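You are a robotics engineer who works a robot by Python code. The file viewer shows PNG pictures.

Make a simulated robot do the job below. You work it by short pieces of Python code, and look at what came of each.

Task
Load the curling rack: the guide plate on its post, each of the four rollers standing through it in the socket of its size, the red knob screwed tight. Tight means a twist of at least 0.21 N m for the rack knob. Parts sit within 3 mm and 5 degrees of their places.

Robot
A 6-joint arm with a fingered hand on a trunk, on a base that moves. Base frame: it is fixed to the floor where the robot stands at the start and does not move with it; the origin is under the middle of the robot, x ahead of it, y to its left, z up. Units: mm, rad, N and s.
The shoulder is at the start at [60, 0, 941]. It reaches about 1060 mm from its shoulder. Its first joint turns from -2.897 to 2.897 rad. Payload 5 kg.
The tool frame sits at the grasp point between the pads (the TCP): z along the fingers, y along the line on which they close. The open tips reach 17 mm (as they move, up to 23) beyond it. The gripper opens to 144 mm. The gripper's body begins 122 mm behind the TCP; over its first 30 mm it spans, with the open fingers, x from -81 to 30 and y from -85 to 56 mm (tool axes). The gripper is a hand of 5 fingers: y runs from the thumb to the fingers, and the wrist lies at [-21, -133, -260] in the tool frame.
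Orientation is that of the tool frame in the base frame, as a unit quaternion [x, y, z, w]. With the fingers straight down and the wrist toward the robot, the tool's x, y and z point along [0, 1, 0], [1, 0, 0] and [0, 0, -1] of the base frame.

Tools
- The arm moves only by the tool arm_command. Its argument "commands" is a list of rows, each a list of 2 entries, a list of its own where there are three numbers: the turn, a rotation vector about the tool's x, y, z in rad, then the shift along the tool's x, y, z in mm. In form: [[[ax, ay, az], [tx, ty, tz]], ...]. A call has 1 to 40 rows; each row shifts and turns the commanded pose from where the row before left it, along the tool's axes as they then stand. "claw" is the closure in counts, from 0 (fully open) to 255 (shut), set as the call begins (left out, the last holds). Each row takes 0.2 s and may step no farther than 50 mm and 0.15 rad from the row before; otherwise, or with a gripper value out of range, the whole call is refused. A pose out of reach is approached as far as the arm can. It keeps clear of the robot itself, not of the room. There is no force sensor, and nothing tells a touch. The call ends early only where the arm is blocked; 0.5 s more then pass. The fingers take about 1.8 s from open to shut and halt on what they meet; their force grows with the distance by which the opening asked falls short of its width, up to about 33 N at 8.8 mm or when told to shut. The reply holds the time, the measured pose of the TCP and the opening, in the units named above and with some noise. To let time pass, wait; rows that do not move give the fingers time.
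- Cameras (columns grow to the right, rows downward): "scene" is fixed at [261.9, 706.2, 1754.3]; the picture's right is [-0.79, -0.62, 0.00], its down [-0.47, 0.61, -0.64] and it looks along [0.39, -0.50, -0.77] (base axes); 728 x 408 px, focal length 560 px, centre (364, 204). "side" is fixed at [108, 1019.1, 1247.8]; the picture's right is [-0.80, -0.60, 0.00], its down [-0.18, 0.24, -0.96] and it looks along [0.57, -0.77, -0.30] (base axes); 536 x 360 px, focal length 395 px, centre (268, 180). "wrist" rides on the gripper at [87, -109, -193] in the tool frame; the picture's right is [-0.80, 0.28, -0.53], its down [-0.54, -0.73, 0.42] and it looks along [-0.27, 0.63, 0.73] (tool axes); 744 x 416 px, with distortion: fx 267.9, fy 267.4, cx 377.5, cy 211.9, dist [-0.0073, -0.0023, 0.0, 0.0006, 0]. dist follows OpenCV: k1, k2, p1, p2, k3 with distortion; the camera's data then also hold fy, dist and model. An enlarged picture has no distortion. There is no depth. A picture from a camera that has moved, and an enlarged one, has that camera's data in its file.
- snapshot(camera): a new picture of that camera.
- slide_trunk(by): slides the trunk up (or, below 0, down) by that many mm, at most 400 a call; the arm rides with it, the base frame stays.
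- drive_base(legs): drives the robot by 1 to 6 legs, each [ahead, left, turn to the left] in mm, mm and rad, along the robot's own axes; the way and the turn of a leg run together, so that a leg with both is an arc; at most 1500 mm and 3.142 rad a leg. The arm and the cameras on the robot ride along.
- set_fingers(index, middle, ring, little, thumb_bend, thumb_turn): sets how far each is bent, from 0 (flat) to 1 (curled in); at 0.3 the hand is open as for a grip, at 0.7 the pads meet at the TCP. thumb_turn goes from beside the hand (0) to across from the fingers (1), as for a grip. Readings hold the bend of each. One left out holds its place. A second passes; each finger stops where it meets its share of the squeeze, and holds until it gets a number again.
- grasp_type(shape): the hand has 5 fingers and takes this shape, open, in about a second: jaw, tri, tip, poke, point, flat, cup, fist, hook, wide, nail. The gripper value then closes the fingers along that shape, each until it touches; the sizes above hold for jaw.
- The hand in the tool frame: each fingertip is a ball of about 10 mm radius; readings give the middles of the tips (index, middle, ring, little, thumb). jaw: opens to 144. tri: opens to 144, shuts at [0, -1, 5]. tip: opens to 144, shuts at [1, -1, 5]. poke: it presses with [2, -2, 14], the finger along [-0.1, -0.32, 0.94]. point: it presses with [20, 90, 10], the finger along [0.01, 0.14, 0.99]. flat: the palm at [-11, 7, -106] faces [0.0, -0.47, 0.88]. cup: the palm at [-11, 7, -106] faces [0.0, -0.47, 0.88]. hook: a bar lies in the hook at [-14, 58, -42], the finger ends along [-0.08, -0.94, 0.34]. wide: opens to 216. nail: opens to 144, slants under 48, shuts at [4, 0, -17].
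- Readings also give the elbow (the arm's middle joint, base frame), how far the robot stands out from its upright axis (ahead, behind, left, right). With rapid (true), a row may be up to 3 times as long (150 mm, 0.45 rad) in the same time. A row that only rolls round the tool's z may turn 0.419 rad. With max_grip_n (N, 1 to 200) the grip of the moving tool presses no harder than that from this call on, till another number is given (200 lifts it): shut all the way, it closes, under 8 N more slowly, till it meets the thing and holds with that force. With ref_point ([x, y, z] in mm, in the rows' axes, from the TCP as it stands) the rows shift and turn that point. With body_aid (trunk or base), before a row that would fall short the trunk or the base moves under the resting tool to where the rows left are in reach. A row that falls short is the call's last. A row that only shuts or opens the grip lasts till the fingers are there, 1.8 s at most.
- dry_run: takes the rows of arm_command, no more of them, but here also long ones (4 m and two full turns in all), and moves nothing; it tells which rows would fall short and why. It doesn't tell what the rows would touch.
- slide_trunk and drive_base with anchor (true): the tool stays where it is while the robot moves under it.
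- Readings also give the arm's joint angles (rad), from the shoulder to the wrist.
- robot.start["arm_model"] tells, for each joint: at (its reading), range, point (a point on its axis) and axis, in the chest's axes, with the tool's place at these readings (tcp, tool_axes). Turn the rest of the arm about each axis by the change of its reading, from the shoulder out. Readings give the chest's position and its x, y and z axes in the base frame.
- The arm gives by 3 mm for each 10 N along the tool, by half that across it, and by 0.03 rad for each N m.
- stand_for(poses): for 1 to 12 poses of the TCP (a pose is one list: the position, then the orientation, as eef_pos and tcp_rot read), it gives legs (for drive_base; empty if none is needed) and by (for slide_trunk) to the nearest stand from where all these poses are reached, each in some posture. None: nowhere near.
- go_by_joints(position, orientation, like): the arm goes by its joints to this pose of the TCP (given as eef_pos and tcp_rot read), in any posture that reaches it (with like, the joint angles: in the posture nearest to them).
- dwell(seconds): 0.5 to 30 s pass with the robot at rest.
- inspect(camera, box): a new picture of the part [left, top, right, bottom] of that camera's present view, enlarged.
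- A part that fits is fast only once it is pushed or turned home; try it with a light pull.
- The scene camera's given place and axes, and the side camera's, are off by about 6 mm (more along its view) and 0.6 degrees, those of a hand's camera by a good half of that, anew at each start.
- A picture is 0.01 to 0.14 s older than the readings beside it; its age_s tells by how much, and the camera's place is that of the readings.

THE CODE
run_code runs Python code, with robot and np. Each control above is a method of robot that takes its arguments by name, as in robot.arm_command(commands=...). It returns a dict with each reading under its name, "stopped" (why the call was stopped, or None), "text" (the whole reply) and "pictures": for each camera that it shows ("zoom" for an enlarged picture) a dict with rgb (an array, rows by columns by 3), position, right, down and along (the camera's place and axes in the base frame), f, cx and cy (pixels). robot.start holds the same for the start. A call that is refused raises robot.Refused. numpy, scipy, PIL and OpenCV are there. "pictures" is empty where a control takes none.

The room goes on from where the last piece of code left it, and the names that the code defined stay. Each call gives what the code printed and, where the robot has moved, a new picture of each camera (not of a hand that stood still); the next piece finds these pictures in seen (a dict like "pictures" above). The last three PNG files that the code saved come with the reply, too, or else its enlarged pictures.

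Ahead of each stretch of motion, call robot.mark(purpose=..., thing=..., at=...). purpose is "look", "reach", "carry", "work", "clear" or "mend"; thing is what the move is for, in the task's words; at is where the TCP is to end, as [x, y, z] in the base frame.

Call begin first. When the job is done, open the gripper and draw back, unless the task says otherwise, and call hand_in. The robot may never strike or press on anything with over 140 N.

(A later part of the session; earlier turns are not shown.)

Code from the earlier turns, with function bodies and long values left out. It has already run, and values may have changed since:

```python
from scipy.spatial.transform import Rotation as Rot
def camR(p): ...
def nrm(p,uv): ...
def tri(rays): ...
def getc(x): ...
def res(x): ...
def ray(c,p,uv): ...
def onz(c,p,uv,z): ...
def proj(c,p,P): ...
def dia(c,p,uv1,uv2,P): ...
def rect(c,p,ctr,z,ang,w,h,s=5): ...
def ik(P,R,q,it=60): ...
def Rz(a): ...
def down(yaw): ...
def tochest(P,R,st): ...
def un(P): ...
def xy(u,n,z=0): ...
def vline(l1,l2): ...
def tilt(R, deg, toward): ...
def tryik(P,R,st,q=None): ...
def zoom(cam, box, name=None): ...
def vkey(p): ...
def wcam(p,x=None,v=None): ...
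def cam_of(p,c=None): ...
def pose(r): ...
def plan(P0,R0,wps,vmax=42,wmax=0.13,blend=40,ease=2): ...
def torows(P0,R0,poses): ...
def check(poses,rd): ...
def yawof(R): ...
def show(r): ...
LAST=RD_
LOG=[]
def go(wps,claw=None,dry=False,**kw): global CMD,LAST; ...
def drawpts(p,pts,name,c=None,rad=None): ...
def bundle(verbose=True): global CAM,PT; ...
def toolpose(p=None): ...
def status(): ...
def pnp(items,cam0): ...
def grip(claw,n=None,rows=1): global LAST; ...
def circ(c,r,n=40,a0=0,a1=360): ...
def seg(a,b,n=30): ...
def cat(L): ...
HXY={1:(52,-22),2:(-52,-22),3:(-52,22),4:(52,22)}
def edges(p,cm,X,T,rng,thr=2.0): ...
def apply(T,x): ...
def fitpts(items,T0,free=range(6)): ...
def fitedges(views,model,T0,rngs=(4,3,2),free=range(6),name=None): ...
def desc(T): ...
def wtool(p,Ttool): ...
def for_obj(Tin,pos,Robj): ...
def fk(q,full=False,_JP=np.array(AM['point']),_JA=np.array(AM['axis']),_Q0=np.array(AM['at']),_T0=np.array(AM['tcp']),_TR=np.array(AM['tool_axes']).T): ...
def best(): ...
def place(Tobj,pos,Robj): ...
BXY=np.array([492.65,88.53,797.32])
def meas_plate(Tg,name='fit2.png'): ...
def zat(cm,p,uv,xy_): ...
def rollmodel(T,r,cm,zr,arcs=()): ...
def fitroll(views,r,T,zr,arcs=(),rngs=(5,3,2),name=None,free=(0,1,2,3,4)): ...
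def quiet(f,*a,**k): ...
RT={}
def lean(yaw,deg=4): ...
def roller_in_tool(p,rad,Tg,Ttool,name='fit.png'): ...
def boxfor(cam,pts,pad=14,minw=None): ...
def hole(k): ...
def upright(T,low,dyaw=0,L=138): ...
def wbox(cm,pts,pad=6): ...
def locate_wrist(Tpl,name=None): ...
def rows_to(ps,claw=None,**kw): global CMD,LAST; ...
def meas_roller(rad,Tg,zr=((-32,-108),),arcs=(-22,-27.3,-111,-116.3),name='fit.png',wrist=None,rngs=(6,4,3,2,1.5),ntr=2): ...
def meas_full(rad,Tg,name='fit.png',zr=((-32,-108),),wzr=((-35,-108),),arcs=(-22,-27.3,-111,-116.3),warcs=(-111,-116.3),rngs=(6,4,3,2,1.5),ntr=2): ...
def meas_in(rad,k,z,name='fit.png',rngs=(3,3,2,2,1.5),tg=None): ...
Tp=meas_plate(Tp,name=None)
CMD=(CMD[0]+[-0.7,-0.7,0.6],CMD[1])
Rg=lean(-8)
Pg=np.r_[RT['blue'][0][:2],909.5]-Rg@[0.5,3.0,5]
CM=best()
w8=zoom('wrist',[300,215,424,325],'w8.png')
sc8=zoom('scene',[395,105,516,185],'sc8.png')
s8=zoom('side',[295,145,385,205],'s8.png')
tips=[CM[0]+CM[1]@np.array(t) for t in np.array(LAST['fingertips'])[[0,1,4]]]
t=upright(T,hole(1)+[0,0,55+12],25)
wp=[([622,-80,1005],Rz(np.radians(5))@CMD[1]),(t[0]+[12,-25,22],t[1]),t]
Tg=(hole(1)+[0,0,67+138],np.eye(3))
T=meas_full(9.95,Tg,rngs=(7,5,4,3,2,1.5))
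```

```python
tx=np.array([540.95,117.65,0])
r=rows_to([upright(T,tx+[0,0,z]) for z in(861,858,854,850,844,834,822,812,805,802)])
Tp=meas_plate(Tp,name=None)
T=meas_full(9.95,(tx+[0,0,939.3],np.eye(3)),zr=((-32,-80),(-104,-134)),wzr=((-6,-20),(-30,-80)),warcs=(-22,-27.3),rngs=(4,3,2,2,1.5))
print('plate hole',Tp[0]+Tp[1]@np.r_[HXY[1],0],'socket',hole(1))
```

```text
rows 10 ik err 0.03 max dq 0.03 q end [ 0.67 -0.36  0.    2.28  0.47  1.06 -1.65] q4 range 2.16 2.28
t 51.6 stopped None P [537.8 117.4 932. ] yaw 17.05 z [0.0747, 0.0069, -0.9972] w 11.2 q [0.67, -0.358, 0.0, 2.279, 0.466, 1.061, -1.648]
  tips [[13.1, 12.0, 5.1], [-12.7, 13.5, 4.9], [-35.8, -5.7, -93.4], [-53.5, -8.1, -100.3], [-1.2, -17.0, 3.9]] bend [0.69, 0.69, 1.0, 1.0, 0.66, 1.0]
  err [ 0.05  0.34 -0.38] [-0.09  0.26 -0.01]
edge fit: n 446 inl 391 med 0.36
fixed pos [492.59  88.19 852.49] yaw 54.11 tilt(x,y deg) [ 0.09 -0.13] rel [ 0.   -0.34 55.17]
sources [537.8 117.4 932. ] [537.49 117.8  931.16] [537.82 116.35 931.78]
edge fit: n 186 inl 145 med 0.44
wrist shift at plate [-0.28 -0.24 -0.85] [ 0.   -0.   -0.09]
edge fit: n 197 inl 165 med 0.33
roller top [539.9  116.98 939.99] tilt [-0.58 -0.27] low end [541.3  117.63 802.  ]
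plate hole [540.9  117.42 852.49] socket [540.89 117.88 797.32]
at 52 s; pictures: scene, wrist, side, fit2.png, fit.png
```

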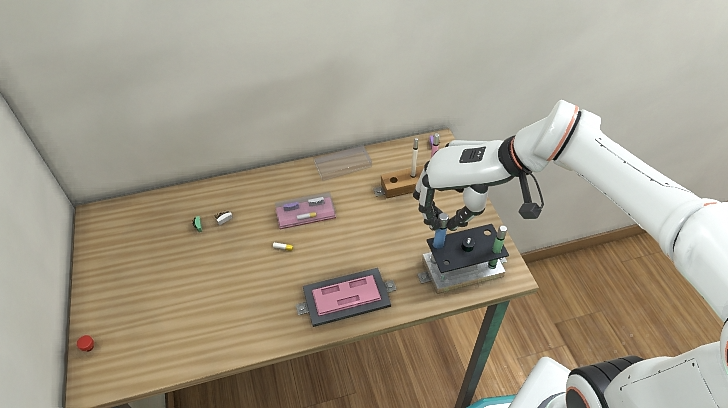

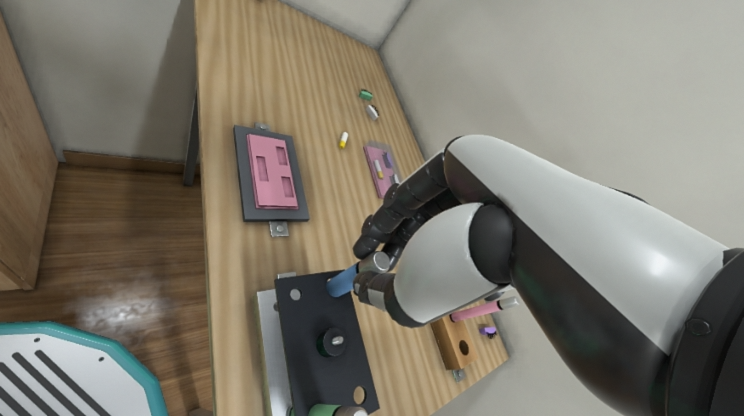

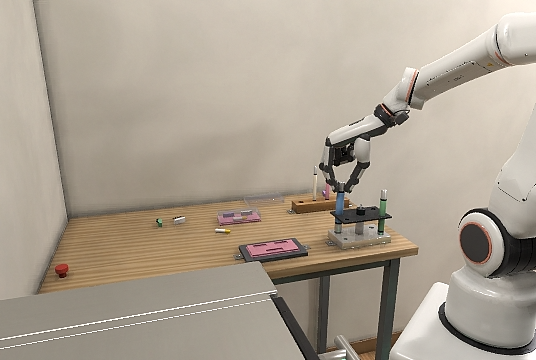

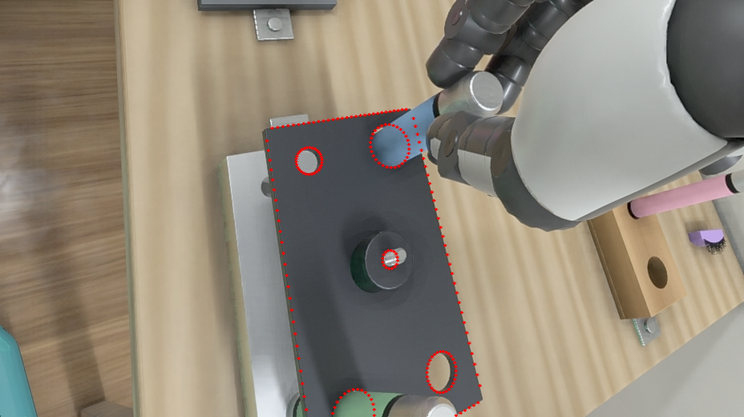

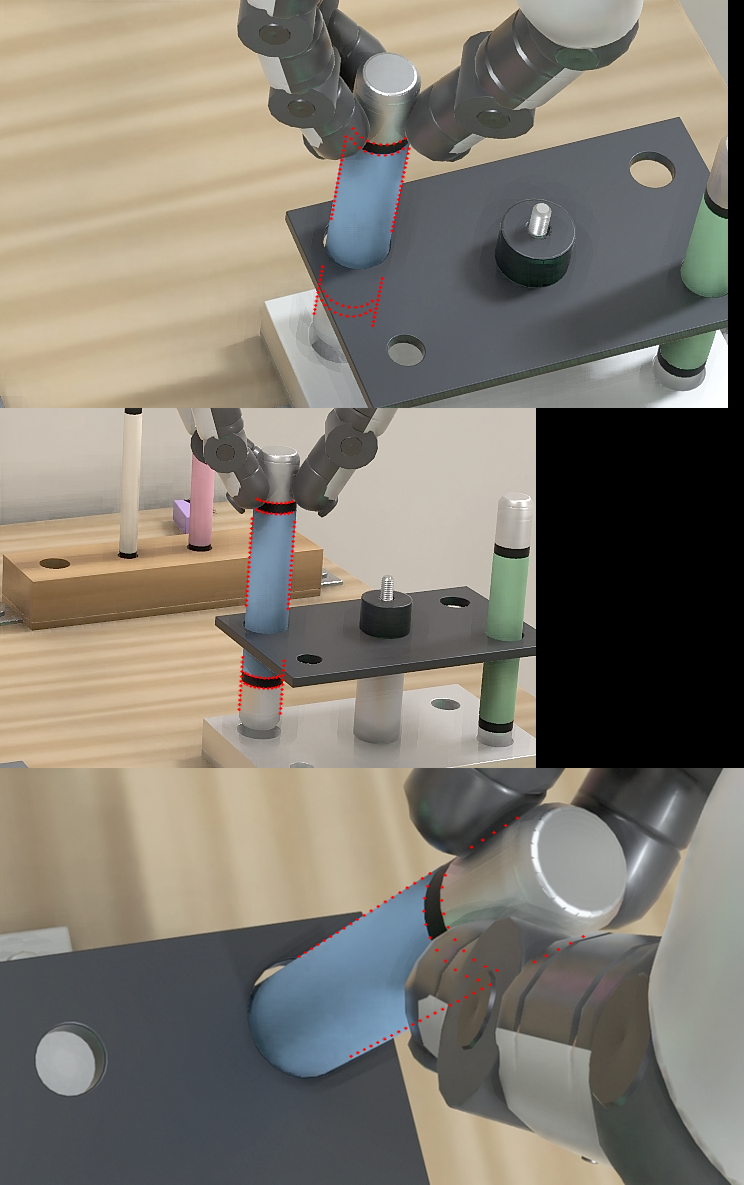

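```python
tx=np.array([540.9,117.85,0])
r=rows_to([upright(T,tx+[0,0,z]) for z in(800,796.5,792,787,784,782.5)])
T=meas_in(9.95,1,920.8)
```

```text
rows 6 ik err 0.04 max dq 0.02 q end [ 0.66 -0.34  0.    2.31  0.5   1.01 -1.66] q4 range 2.28 2.31
t 53.1 stopped None P [537.5 119.4 912.3] yaw 16.96 z [0.0684, 0.0016, -0.9977] w 10.8 q [0.658, -0.342, 0.0, 2.313, 0.497, 1.007, -1.66]
  tips [[13.1, 12.0, 5.1], [-12.7, 13.5, 4.9], [-35.8, -5.7, -93.4], [-53.5, -8.1, -100.3], [-0.3, -16.5, 4.2]] bend [0.69, 0.69, 1.0, 1.0, 0.66, 1.0]
  err [-1.17  1.51 -0.61] [-0.12  0.05 -0.12]
edge fit: n 139 inl 130 med 0.36
roller top [540.97 118.43 920.8 ] tilt [-0.16  0.32] low end [541.36 117.67 782.8 ]
at 53 s; pictures: scene, wrist, side, fit.png
```

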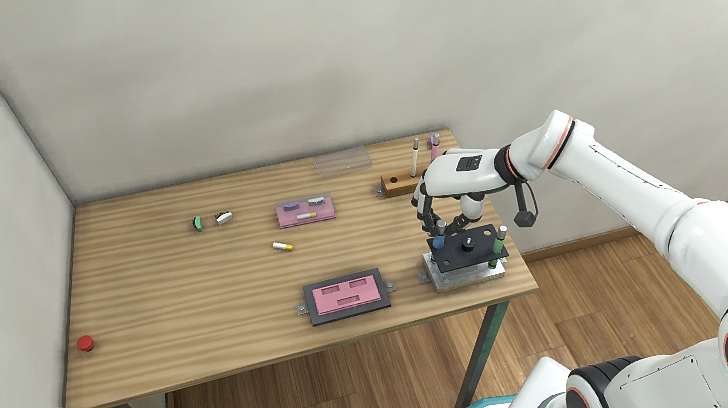

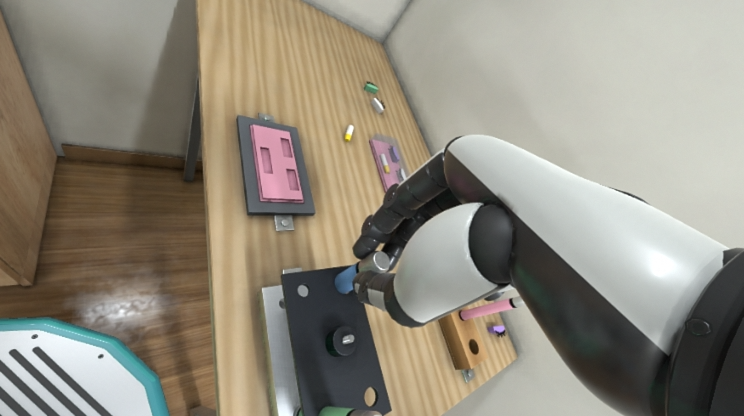

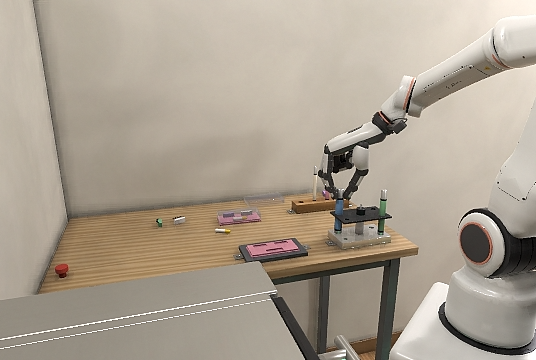

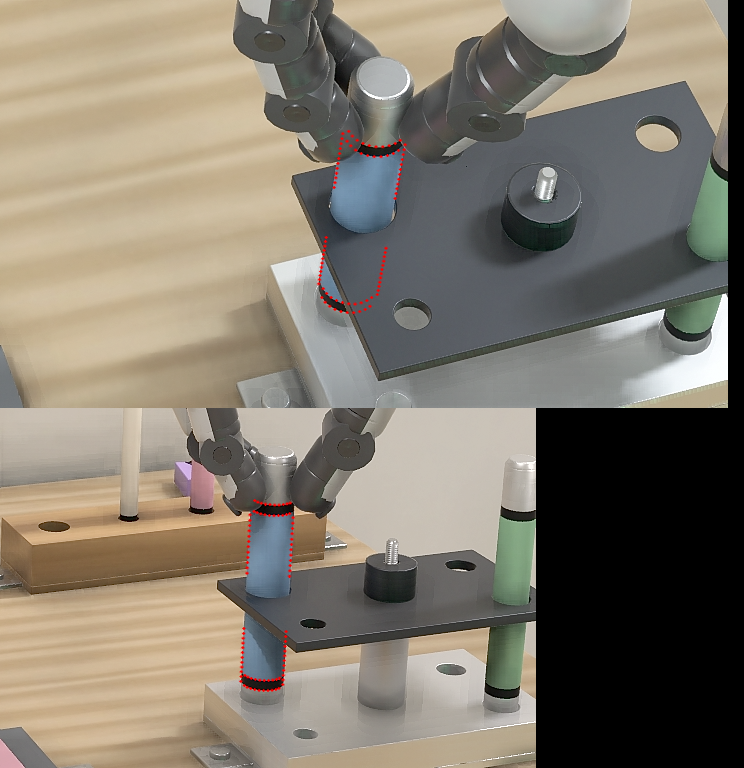

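```python
robot.mark(purpose='clear',thing='blue roller',at=(CMD[0]+[0,0,55]).round(1).tolist())
grip(185)
T=meas_in(9.95,1,920.8,name=None)
r=go([(CMD[0]+[0,0,45],CMD[1]),(CMD[0]+[30,-28,72],lean(12))],vmax=30,blend=22,ease=1)
robot.mark(purpose='reach',thing='white roller',at=[704,-37,914])
r=robot.grasp_type(shape='tip');LAST=r;show(r)
```

```text
t 54.8 stopped None P [539.6 118.  910.8] yaw 16.96 z [0.0684, 0.0016, -0.9977] w 41.8 q [0.658, -0.34, 0.0, 2.313, 0.499, 1.005, -1.66]
  tips [[12.2, 29.8, 5.7], [-12.5, 30.3, 4.9], [-34.5, -9.2, -80.1], [-52.3, -10.9, -88.1], [-0.7, -31.7, 4.5]] bend [0.59, 0.59, 0.95, 0.97, 0.58, 1.0]
edge fit: n 153 inl 131 med 0.44
roller top [541.82 117.62 920.75] tilt [ 0.17 -0.1 ] low end [541.42 117.87 782.75]
rows 5 ik err 0.0 max dq 0.06 q end [ 0.66 -0.29  0.    2.09  0.37  1.11 -1.47] q4 range 2.09 2.29
t 56.2 stopped None P [569.1  89.8 983.6] yaw 12.11 z [0.0641, 0.0125, -0.9979] w 41.8 q [0.658, -0.286, 0.0, 2.089, 0.36, 1.112, -1.464]
  tips [[12.2, 29.8, 5.7], [-12.5, 30.3, 4.9], [-35.3, -10.0, -78.6], [-51.7, -12.2, -87.5], [-0.7, -31.7, 4.5]] bend [0.59, 0.59, 0.95, 0.96, 0.58, 1.0]
  err [ 0.43 -0.09 -1.31] [-0.12  0.24  0.1 ]
t 57.1 stopped None P [568.8  90.  983.6] yaw 12.03 z [0.0659, 0.0084, -0.9978] w 132.9 q [0.658, -0.291, 0.0, 2.094, 0.365, 1.107, -1.466]
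  tips [[1.5, 80.9, 3.8], [-13.2, -2.5, -62.7], [-35.3, -10.0, -78.6], [-51.7, -12.2, -87.5], [-0.2, -82.2, 2.5]] bend [0.31, 0.91, 0.95, 0.96, 0.32, 0.97]
at 57 s; pictures: scene, wrist, side, 190_zoom.png, 191_zoom.png
```

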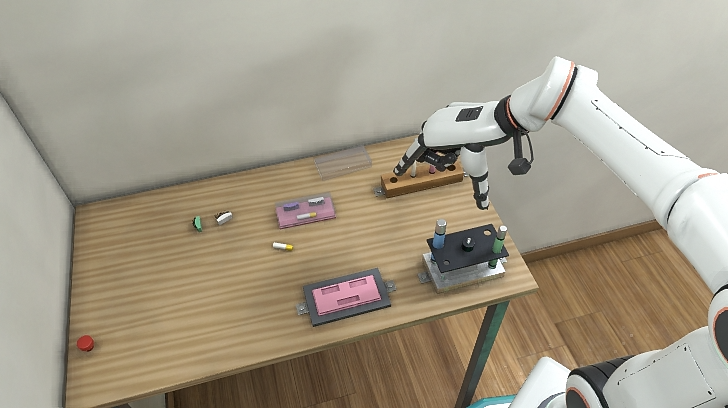

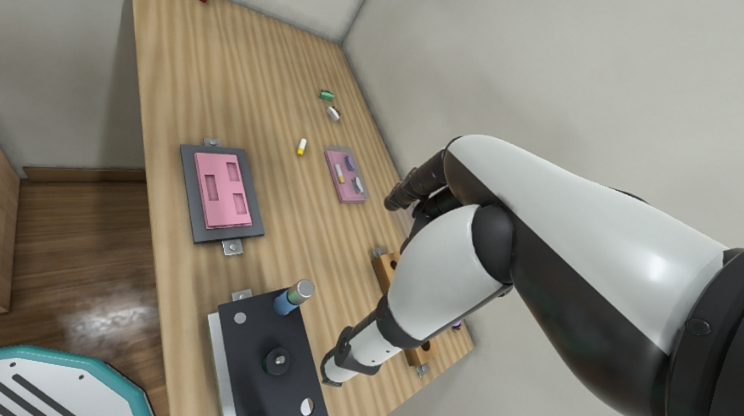

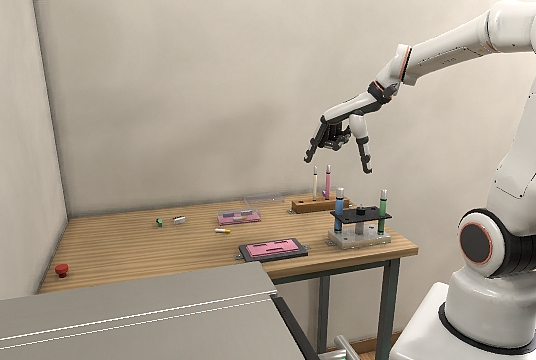

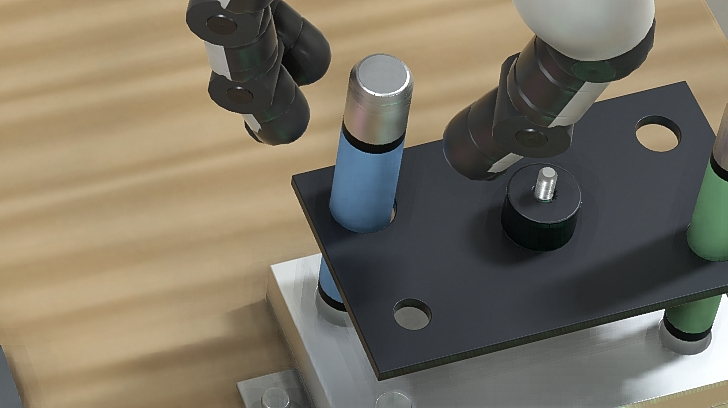

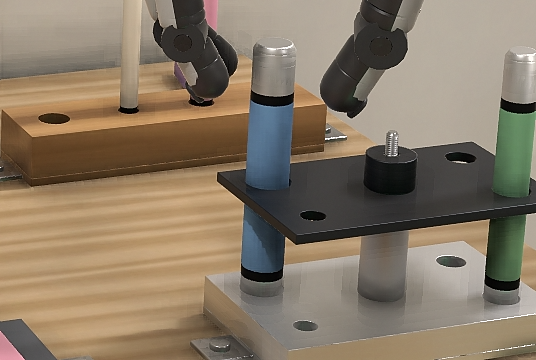

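```python
CMD=(CMD[0]+[0,0.3,-0.5],CMD[1])
Rg=lean(5,3.5);Pg=np.r_[RT['white'][0][:2],909.5]-Rg@[0.7,0.3,4.5]
wp=[(Pg+[0,0,62],Rg),(Pg,Rg)]
r=go(wp,vmax=26,blend=22,ease=2,claw=200)
CM=best()
w8=zoom('wrist',[300,215,424,325],'w8.png');sc8=zoom('scene',[355,112,476,190],'sc8.png');s8=zoom('side',[270,145,360,205],'s8.png')
tips=[CM[0]+CM[1]@np.array(t) for t in np.array(LAST['fingertips'])[[0,4]]]
drawpts(sc8,tips,'sc8.png',rad=9);drawpts(s8,tips,'s8.png',rad=9)
def roller_in_tool(p,rad,Tg,Ttool,name='fit.png'):
    cw=wtool(p,Ttool)
    T=quiet(fitroll,[(p,cw)],rad,(Tg[0].copy(),Tg[1]),[(-5,-20),(-30,-108)],arcs=(-22,-27.3),rngs=(12,6,3,2),name=name,free=(0,1,2))
    g=T[0]-[0,0,12.5];d=g-cw[0];g=g+d*(Tg[0][2]-12.5-g[2])/d[2]
    print('raw',T[0],'grip point in tool',Ttool[1].T@(g-Ttool[0]),'by readings',Ttool[1].T@(Tg[0]-[0,0,12.5]-Ttool[0]));return T
T=roller_in_tool(w8,4.95,RT['white'],CM,name='w8.png')
```

```text
rows 12 ik err 0.0 max dq 0.07 q end [ 0.67  0.23  0.    1.7   0.45  0.91 -1.4 ] q4 range 1.62 2.08
t 60.5 stopped None P [705.3 -36.1 913.7] yaw 5.19 z [0.0564, 0.0054, -0.9984] w 29.8 q [0.667, 0.232, 0.0, 1.703, 0.449, 0.911, -1.398]
  tips [[-0.2, 24.5, 6.1], [-12.3, -5.0, -67.1], [-35.3, -10.0, -78.6], [-50.9, -11.8, -88.0], [0.1, -27.0, 3.5]] bend [0.61, 0.93, 0.95, 0.96, 0.62, 1.0]
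  err [ 0.08  1.24 -0.27] [-0.01  0.25  0.19]
sources [705.3 -36.1 913.7] [705.02 -37.41 912.15] [705.52 -36.44 913.37]
edge fit: n 93 inl 76 med 0.17
raw [700.37 -32.55 930.69] grip point in tool [0.53 1.07 3.74] by readings [0.06 0.29 3.69]
at 61 s; pictures: scene, wrist, side, sc8.png, s8.png, w8.png
```

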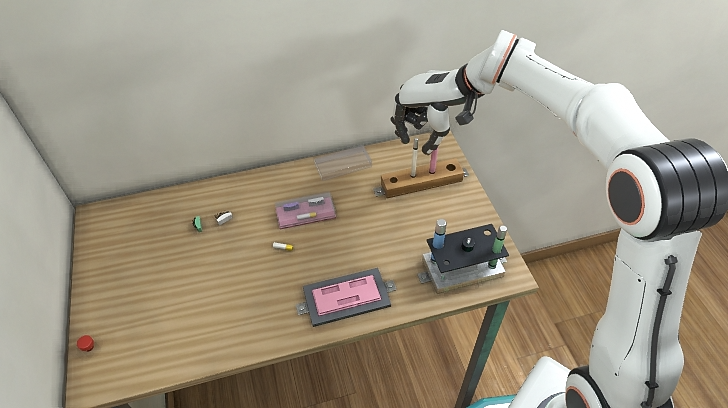

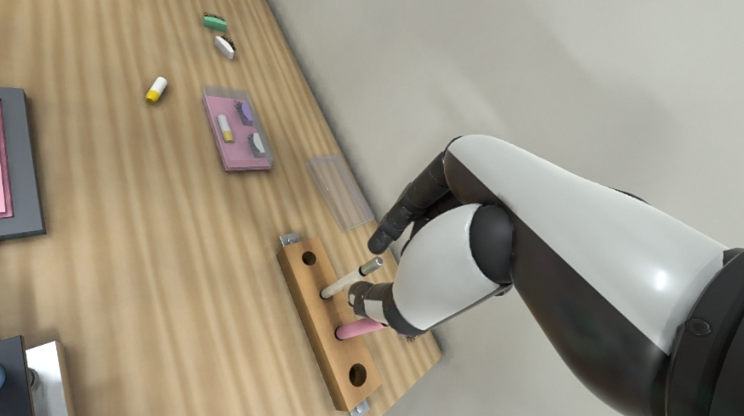

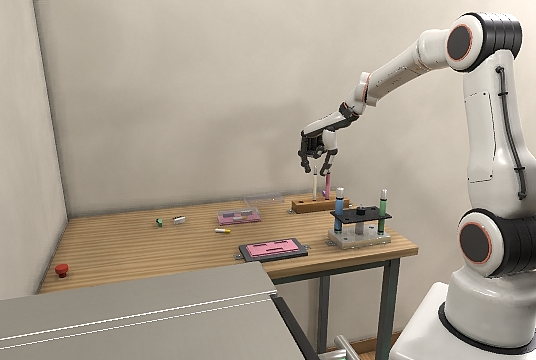

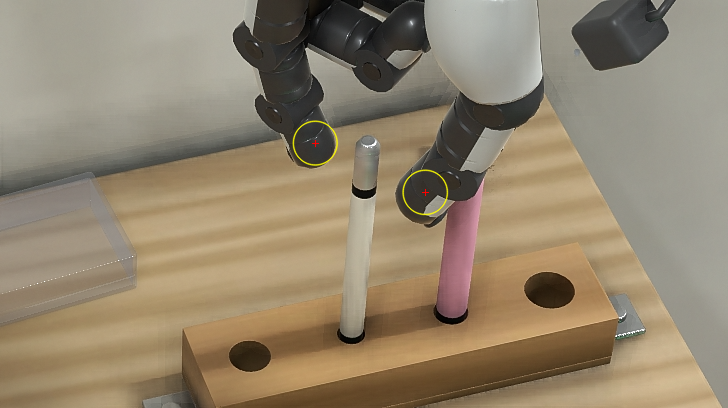

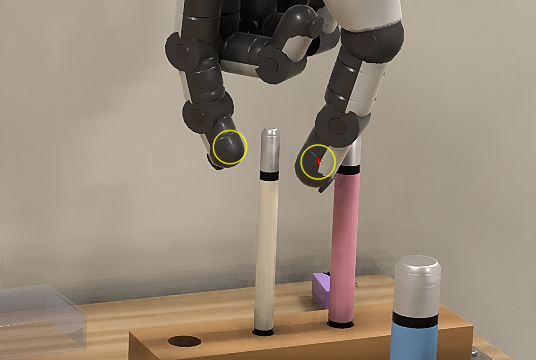

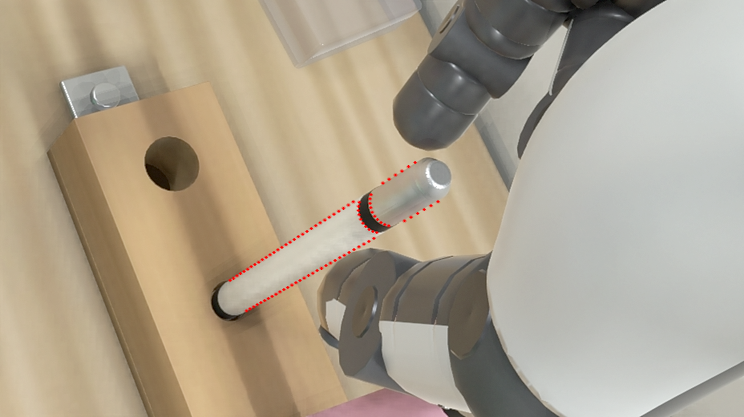

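```python
grip(255,15)
T=meas_roller(5.0,RT['white'],arcs=(-22,-27.3,-111),rngs=(4,3,2,2,1.5))
w9=zoom('wrist',[320,225,444,295],'w9.png');s9=zoom('side',[296,153,336,183],'s9.png')
```

```text
t 62.2 stopped None P [705.3 -36.1 913.6] yaw 5.19 z [0.0564, 0.0054, -0.9984] w 4.3 q [0.667, 0.232, 0.0, 1.703, 0.447, 0.911, -1.398]
  tips [[2.6, 11.2, 5.9], [-12.0, -5.5, -76.0], [-35.2, -10.0, -87.2], [-51.1, -10.7, -95.3], [-0.5, -13.7, 4.0]] bend [0.68, 0.97, 0.99, 1.0, 0.69, 1.0]
edge fit: n 175 inl 143 med 0.51
roller top [706.31 -37.57 921.75] tilt [ 0.73 -0.38] low end [704.54 -36.65 783.76]
at 62 s; pictures: scene, wrist, side, fit.png, w9.png, s9.png
```

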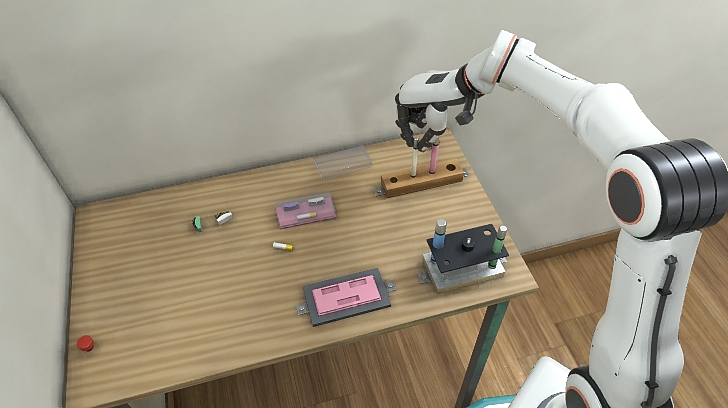

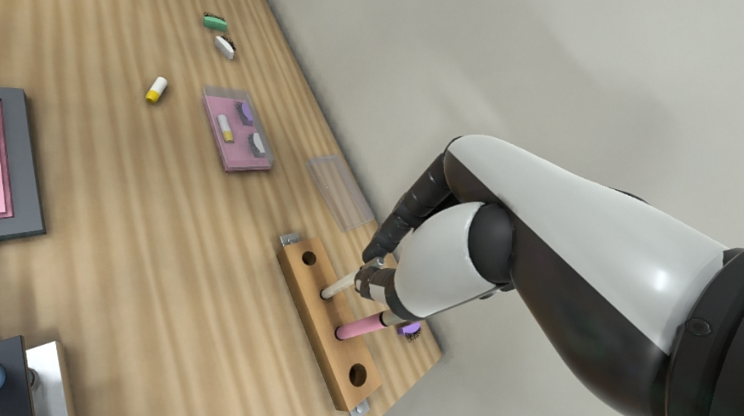

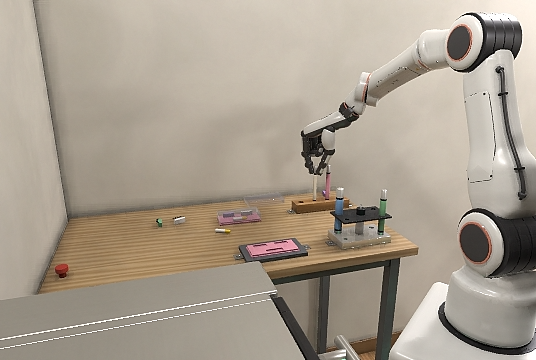

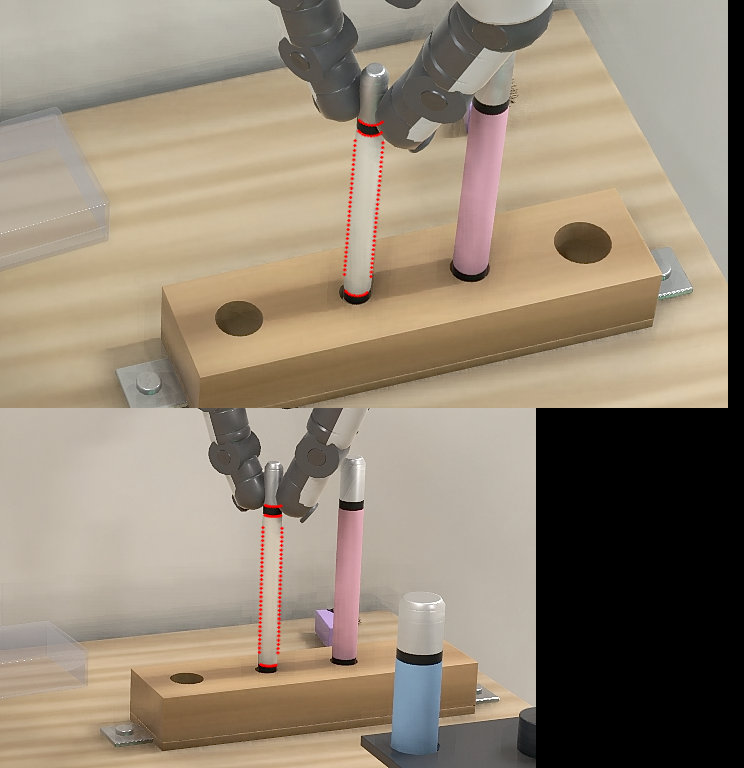

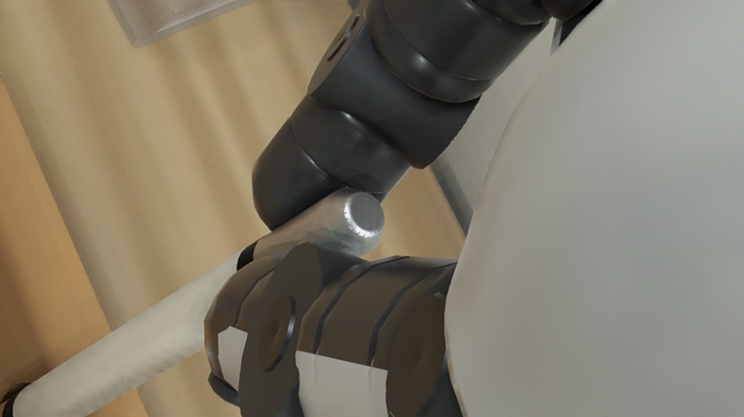

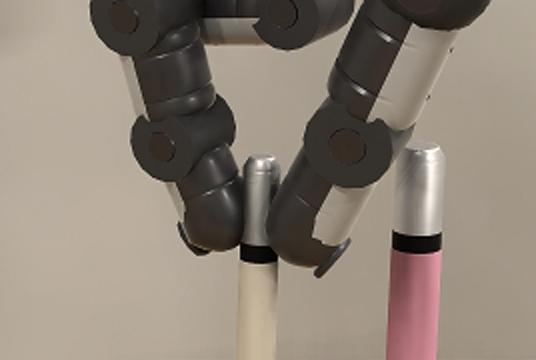

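```python
robot.mark(purpose='carry',thing='white roller',at=(hole(4)+[0,0,114]).round(1).tolist())
d=np.r_[-0.4,0.5,55]
r=go([(CMD[0]+d,CMD[1])],vmax=16,ease=2)
T=meas_roller(5.0,(T[0]+d,T[1]),rngs=(6,8,5,3,2),ntr=1)
w9=zoom('wrist',[290,225,414,325],'w9.png')
```

```text
rows 6 ik err 0.03 max dq 0.03 q end [ 0.67  0.2   0.    1.61  0.34  1.03 -1.33] q4 range 1.61 1.7
t 63.9 stopped None P [704.2 -36.2 969.5] yaw 5.19 z [0.0564, 0.0054, -0.9984] w 3.6 q [0.665, 0.197, 0.0, 1.614, 0.342, 1.03, -1.33]
  tips [[2.6, 11.2, 5.9], [-11.5, -3.5, -83.3], [-36.1, -6.7, -92.9], [-52.7, -6.7, -100.2], [0.9, -14.1, 4.4]] bend [0.68, 1.0, 1.0, 1.0, 0.69, 1.0]
  err [-0.62  0.64  0.53] [-0.01  0.25  0.19]
edge fit: n 197 inl 180 med 0.46
roller top [705.4  -36.06 976.61] tilt [ 0.34 -0.37] low end [704.59 -35.18 838.62]
at 64 s; pictures: scene, wrist, side, fit.png, w9.png
```

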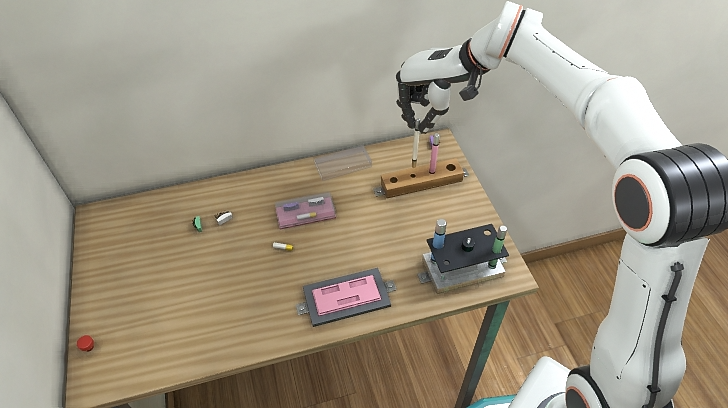

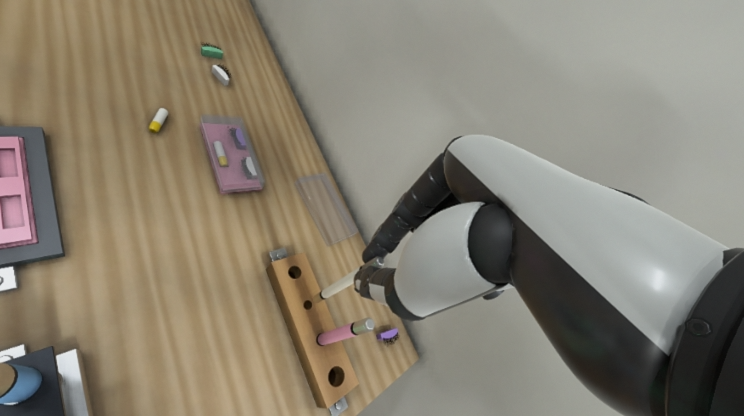

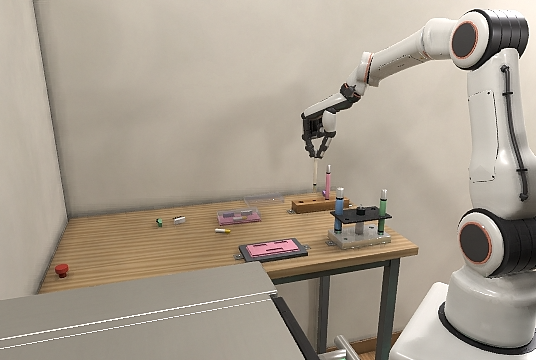

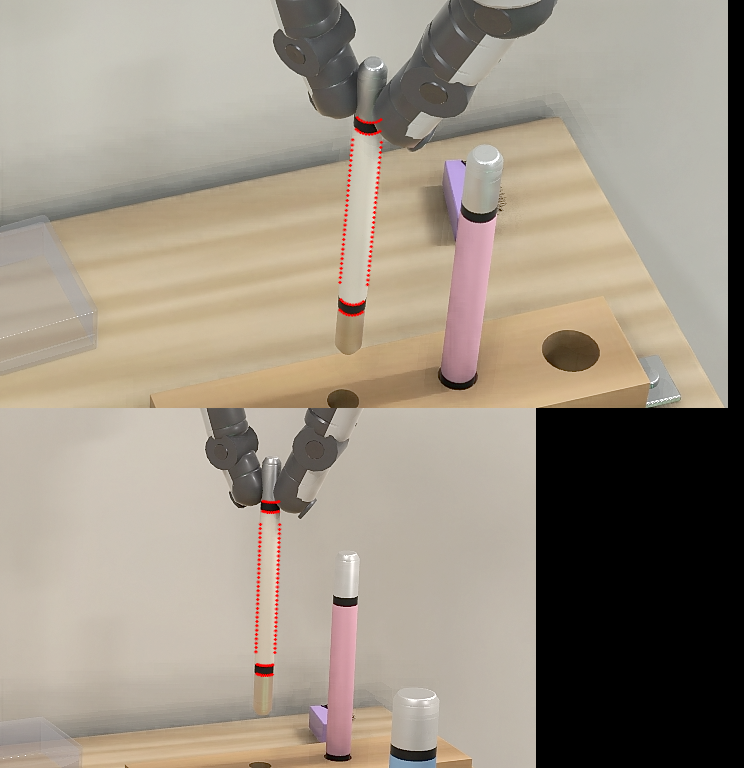

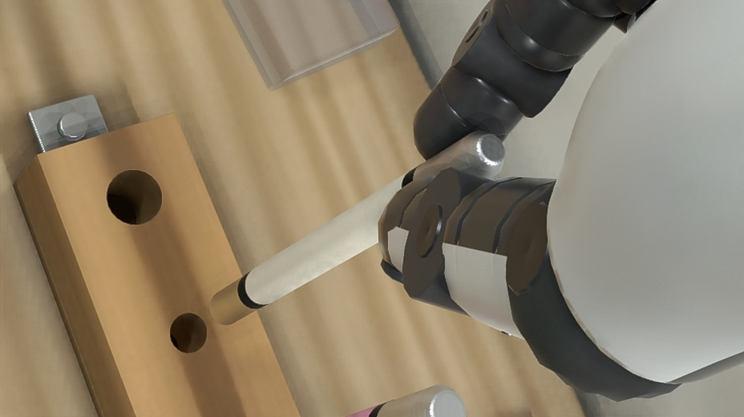

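```python
t=upright(T,hole(4)+[0,0,55+12],20);print(t[0])
wp=[([680,5,1003],Rz(np.radians(3))@CMD[1]),([568,182,1018],Rz(np.radians(16))@CMD[1]),(t[0]+[8,10,16],t[1]),t]
go(wp,vmax=30,blend=35,ease=2,dry=True)
ps=plan(CMD[0],CMD[1],wp,vmax=30,blend=35,ease=2);print('min dist to blue',min(np.linalg.norm(p[:2]-hole(1)[:2]) for p,_ in ps))
r=go(wp,vmax=30,blend=35,ease=2)
Tg=(hole(4)+[0,0,67+138],np.eye(3))
T=meas_full(5.0,Tg,rngs=(7,5,4,3,2,1.5))
print('plate hole',Tp[0]+Tp[1]@np.r_[HXY[4],0],'socket',hole(4))
```

```text
[504.96 142.63 994.68]
rows 14 ik err 0.01 max dq 0.14 q end [ 0.7  -0.45  0.    2.19  0.31  1.37 -1.74] q4 range 1.62 2.19
would fall short: row 12, 13, 14 (row 12: the arm would meet the robot's body; short by 23.0 mm and 0.017 rad; the last pose is in reach with the trunk moved by 100.0 mm; with body_aid the robot looks for a place from which the rows are in reach)
fingertips at the last pose, as now bent (base frame): [[515.0, 149.0, 989.0], [503.0, 129.0, 1077.0], [509.0, 106.0, 1087.0], [515.0, 90.0, 1094.0], [493.0, 137.0, 989.0]]
min dist to blue 43.622311175221185
rows 14 ik err 0.01 max dq 0.14 q end [ 0.7  -0.45  0.    2.19  0.31  1.37 -1.74] q4 range 1.62 2.19
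t 67.5 stopped None P [ 540.9  167.9 1012.9] yaw 22.85 z [0.0582, 0.019, -0.9981] w 4.3 q [0.548, -0.421, 0.0, 2.122, 0.29, 1.265, -1.513]
  tips [[2.6, 11.2, 5.9], [-11.5, -3.5, -83.3], [-36.1, -6.7, -92.9], [-52.7, -6.7, -100.2], [0.9, -14.1, 4.4]] bend [0.68, 1.0, 1.0, 1.0, 0.68, 1.0]
  err [35.94 25.27 18.22] [-0.03  0.32 -2.17]
sources [ 540.9  167.9 1012.9] [ 541.56  167.34 1011.69] [ 542.28  167.63 1013.14]
edge fit: n 132 inl 106 med 0.2
wrist shift at plate [-0.94  0.71  2.29] [ 0.   -0.   -0.04]
edge fit: n 51 inl 46 med 0.24
roller top [506.96 143.07 999.85] tilt [ 0.05 -0.22] low end [506.84 143.61 861.85]
plate hole [505.25 143.22 852.6 ] socket [505.18 143.59 797.32]
at 67 s; pictures: scene, wrist, side, fit2.png, fit.png
```

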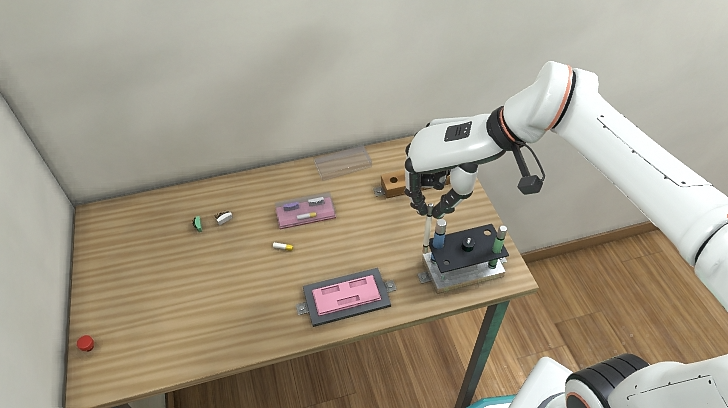

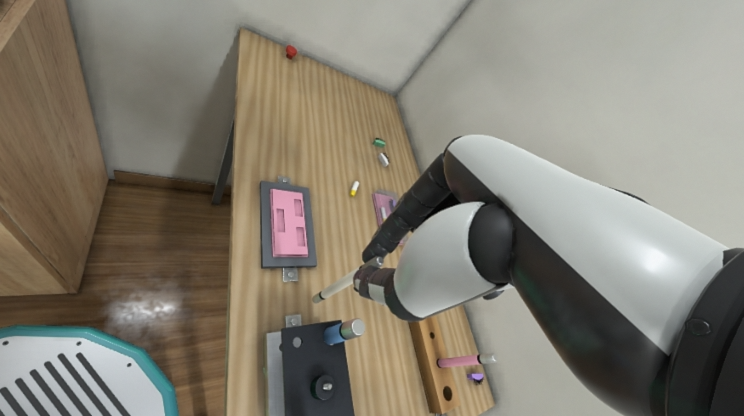

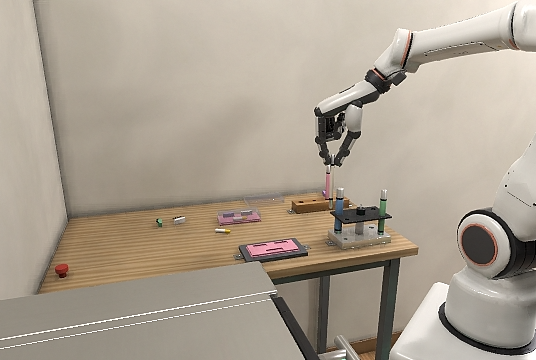

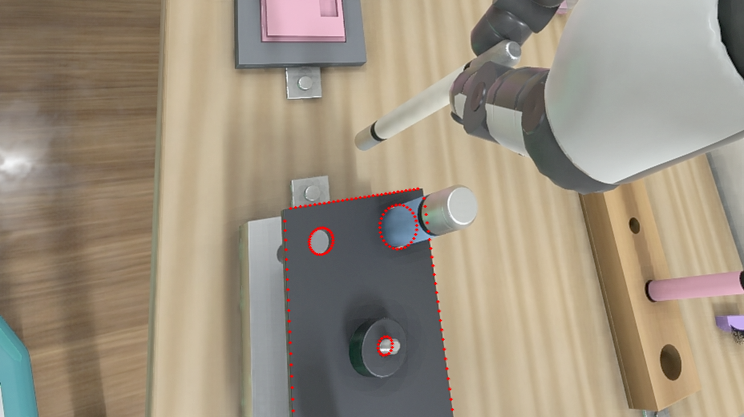

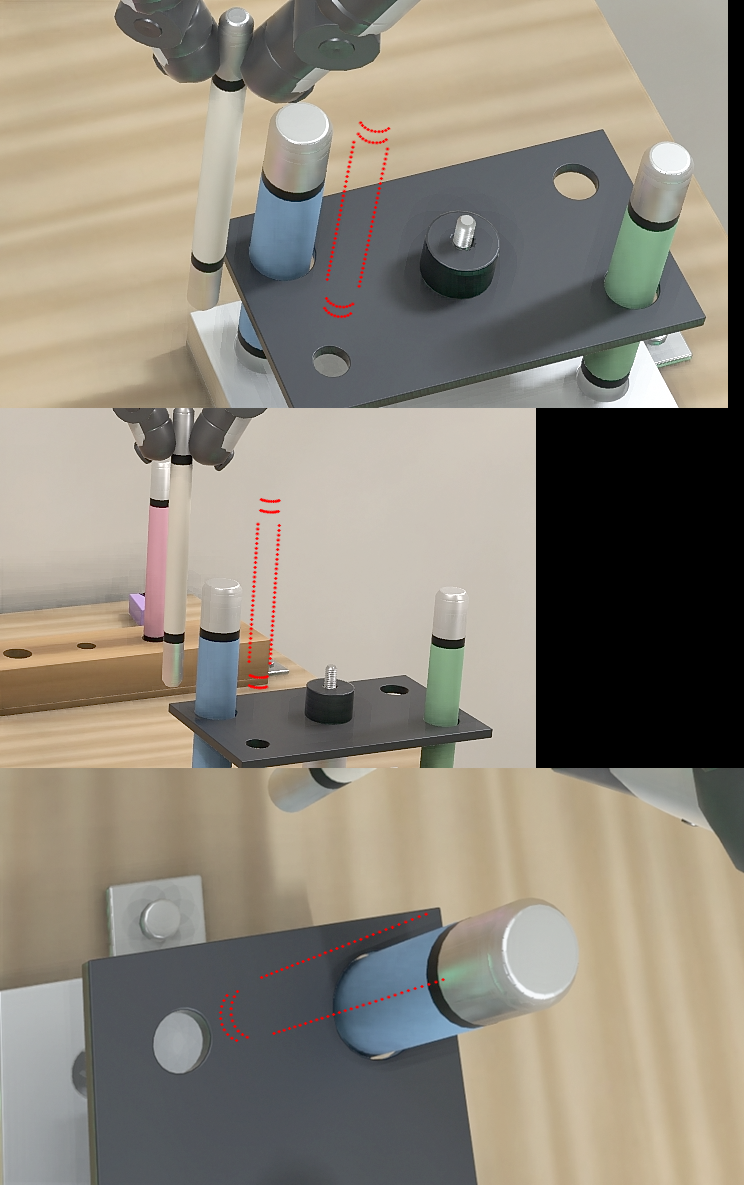

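```python
print(LAST['text'])
tgt_old=CMD
CMD=best()
def dry(wps,**pk):
    ps=plan(CMD[0],CMD[1],wps,**pk);txt=robot.dry_run(commands=torows(CMD[0],CMD[1],ps))['text'].split('\nfingertips')[0];return txt
def dry1(poses):
    return robot.dry_run(commands=torows(CMD[0],CMD[1],poses))['text'].split('\nfingertips')[0]
st=(94.5,252,0.3,0)
for y in (25,30,35,40,45):
    P=np.r_[hole(4)[:2],995];R=lean(y)
    print(y,tryik(P,R,st,np.array(LAST['joint angles']))[0],dry1([(P,R),(P-[0,0,82],R)]))
for y in (10,0,-15,-35,-55,-70):
    P=np.r_[BXY[:2],895];R=down(y)
    print('post',y,tryik(P,R,st,np.array(LAST['joint angles']))[0],dry1([(P,R)]))
```

```text
clock: 67.5
eef_pos: [540.9, 167.9, 1012.9]
tcp_rot: [0.553, 0.833, 0.024, 0.019]
grip_width: 4.3
shape: tip
bend: [0.68, 1.0, 1.0, 1.0, 0.68, 1.0]
fingertips: [[2.6, 11.2, 5.9], [-11.5, -3.5, -83.3], [-36.1, -6.7, -92.9], [-52.7, -6.7, -100.2], [0.9, -14.1, 4.4]]
joint angles: [0.548, -0.421, 0.0, 2.122, 0.29, 1.265, -1.513]
elbow: [63.7, 307.9, 1279.7]
out of reach, approached as far as the arm can: row 12 (row 12: the arm would meet the robot's body; short by 22.0 mm and 0.017 rad)
joints allow a turn about the tool's z of: [0.0, -1.222]
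trunk travel left (down, up): [-350.0, 240.0]
robot x, y, heading: [94.4, 254.5, -0.003]
stands out: [511.0, 319.0, 319.0, 319.0]
chest position: [95.2, 251.7, 940.2]
chest axes: [[1.0, -0.006, -0.0001], [0.006, 1.0, -0.0002], [0.0001, 0.0002, 1.0]]
sources [ 540.9  167.9 1012.9] [ 541.56  167.34 1011.69] [ 542.28  167.63 1013.14]
25 [ 0.72 -0.44  0.    2.19  0.32  1.37 -1.75] would fall short: row 1, 2 (row 1: the arm would meet the robot's body; short by 44.0 mm and 0.035 rad; another posture of the arm reaches the last pose; with body_aid the robot looks for a place from which the rows are in reach)
30 [ 0.73 -0.41  0.    2.16  0.31  1.44 -1.86] would fall short: row 1, 2 (row 1: the arm would meet the robot's body; short by 43.0 mm and 0.122 rad; another posture of the arm reaches the last pose; with body_aid the robot looks for a place from which the rows are in reach)
35 [ 0.73 -0.37  0.    2.13  0.29  1.51 -1.96] every row is in reach
40 [ 0.73 -0.33  0.    2.1   0.27  1.58 -2.06] every row is in reach
45 [ 0.73 -0.29  0.    2.07  0.24  1.65 -2.16] every row is in reach
post 10 [ 0.78 -0.38  0.    2.37  0.42  1.02 -1.6 ] would fall short: row 1 (row 1: the arm would meet the robot's body; short by 143.0 mm and 0.227 rad; another posture of the arm reaches the last pose; with body_aid the robot looks for a place from which the rows are in reach)
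post 0 [ 0.74 -0.45  0.    2.41  0.38  0.89 -1.33] would fall short: row 1 (row 1: the arm would meet the robot's body; short by 146.0 mm and 0.384 rad; the last pose is in reach with the trunk moved by 50.0 mm; with body_aid the robot looks for a place from which the rows are in reach)
post -15 [ 0.64 -0.53  0.    2.47  0.19  0.72 -0.8 ] would fall short: row 1 (row 1: the arm would meet the robot's body; short by 147.0 mm and 0.646 rad; the last pose is in reach with the trunk moved by -350.0 mm; with body_aid the robot looks for a place from which the rows are in reach)
post -35 [ 0.45 -0.57  0.    2.49 -0.35  0.68  0.1 ] would fall short: row 1 (row 1: the arm would meet the robot's body; short by 148.0 mm and 1.012 rad; the last pose is in reach with the trunk moved by -350.0 mm; with body_aid the robot looks for a place from which the rows are in reach)
post -55 [ 0.27 -0.52  0.    2.47 -0.82  0.89  0.8 ] would fall short: row 1 (row 1: the arm would meet the robot's body; short by 149.0 mm and 1.344 rad; the last pose is in reach with the trunk moved by 50.0 mm; with body_aid the robot looks for a place from which the rows are in reach)
post -70 [ 0.17 -0.45  0.    2.41 -1.    1.11  1.11] would fall short: row 1 (row 1: the arm would meet the robot's body; short by 149.0 mm and 1.606 rad; another posture of the arm reaches the last pose; with body_aid the robot looks for a place from which the rows are in reach)
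at 67 s; pictures: scene, wrist, side
```

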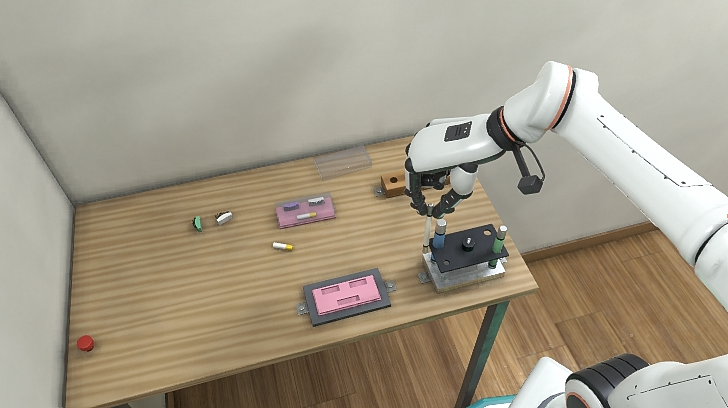

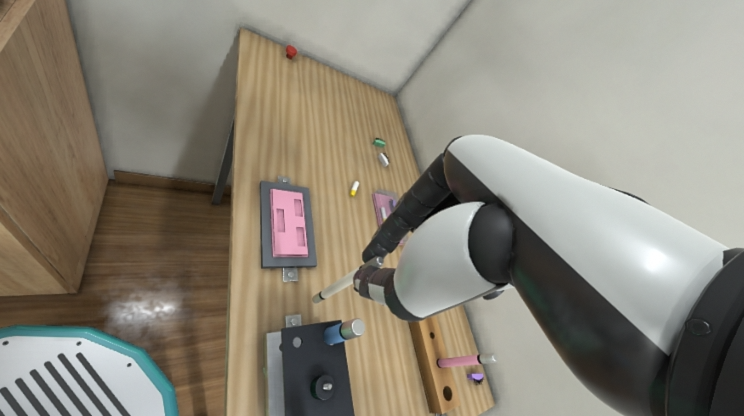

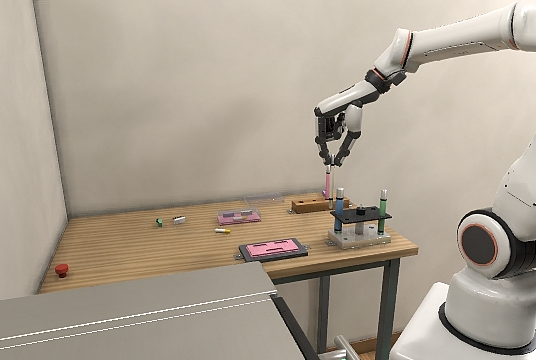

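```python
def rows_to(ps,claw=None,force=False,**kw):
    global CMD,LAST
    check(ps,LAST);rows=torows(CMD[0],CMD[1],ps)
    txt=robot.dry_run(commands=rows)['text']
    if not txt.startswith('every row') and not force: raise RuntimeError(txt)
    if claw is not None: kw['claw']=int(claw)
    r=robot.arm_command(commands=rows,**kw);CMD=ps[-1];LAST=r;show(r)
    if 'out of reach' in r['text'] or r['stopped']: print('!!!',r['text']);CMD=pose(r)
    P,R=pose(r);print('  err',P-CMD[0],np.degrees(Rot.from_matrix(R@CMD[1].T).as_rotvec()))
    LOG.append((CMD,{k:v for k,v in r.items() if k!='pictures'}));return r
def go(wps,claw=None,dry=False,**kw):
    pk={k:kw.pop(k) for k in('vmax','wmax','blend','ease') if k in kw}
    ps=plan(CMD[0],CMD[1],wps,**pk)
    if dry: check(ps,LAST);print(robot.dry_run(commands=torows(CMD[0],CMD[1],ps))['text']);return
    return rows_to(ps,claw=claw,**kw)
print(robot.dry_run(commands=[[[0,0,0],[0,0,0]]])['text'],[CMD[0]+CMD[1]@np.array(t) for t in LAST['fingertips']])
Tg=(CMD[0]+CMD[1]@tgt_old[1].T@(hole(4)+[0,0,67+138]-tgt_old[0]),np.eye(3))
T=meas_roller(5.0,Tg,rngs=(7,6,5,3,2),ntr=1)
t=upright(T,hole(4)+[0,0,55+12],40-yawof(CMD[1]));print(t[0])
wp=[(t[0]+[8,9,15],Rz(np.radians(-3))@t[1]),t]
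go(wp,vmax=14,wmax=0.07,ease=1,dry=True)
```

```text
every row is in reach
fingertips at the last pose, as now bent (base frame): [[550.0, 173.0, 1009.0], [537.0, 153.0, 1097.0], [543.0, 130.0, 1107.0], [548.0, 113.0, 1114.0], [528.0, 162.0, 1010.0]] [array([ 551.07,  174.47, 1007.24]), array([ 537.85,  154.14, 1095.46]), array([ 543.89,  130.05, 1104.99]), array([ 549.91,  114.62, 1112.37]), array([ 528.38,  163.06, 1007.21])]
edge fit: n 199 inl 150 med 0.55
roller top [ 542.47  169.66 1022.59] tilt [0.74 0.13] low end [540.69 169.34 884.61]
[504.91 141.39 992.17]
rows 6 ik err 0.0 max dq 0.13 q end [ 0.73 -0.33  0.    2.11  0.27  1.57 -2.08] q4 range 2.1 2.12
every row is in reach
fingertips at the last pose, as now bent (base frame): [[511.0, 150.0, 989.0], [504.0, 126.0, 1077.0], [517.0, 105.0, 1087.0], [526.0, 91.0, 1094.0], [493.0, 132.0, 989.0]]
at 67 s; pictures: scene, wrist, side, fit.png
```

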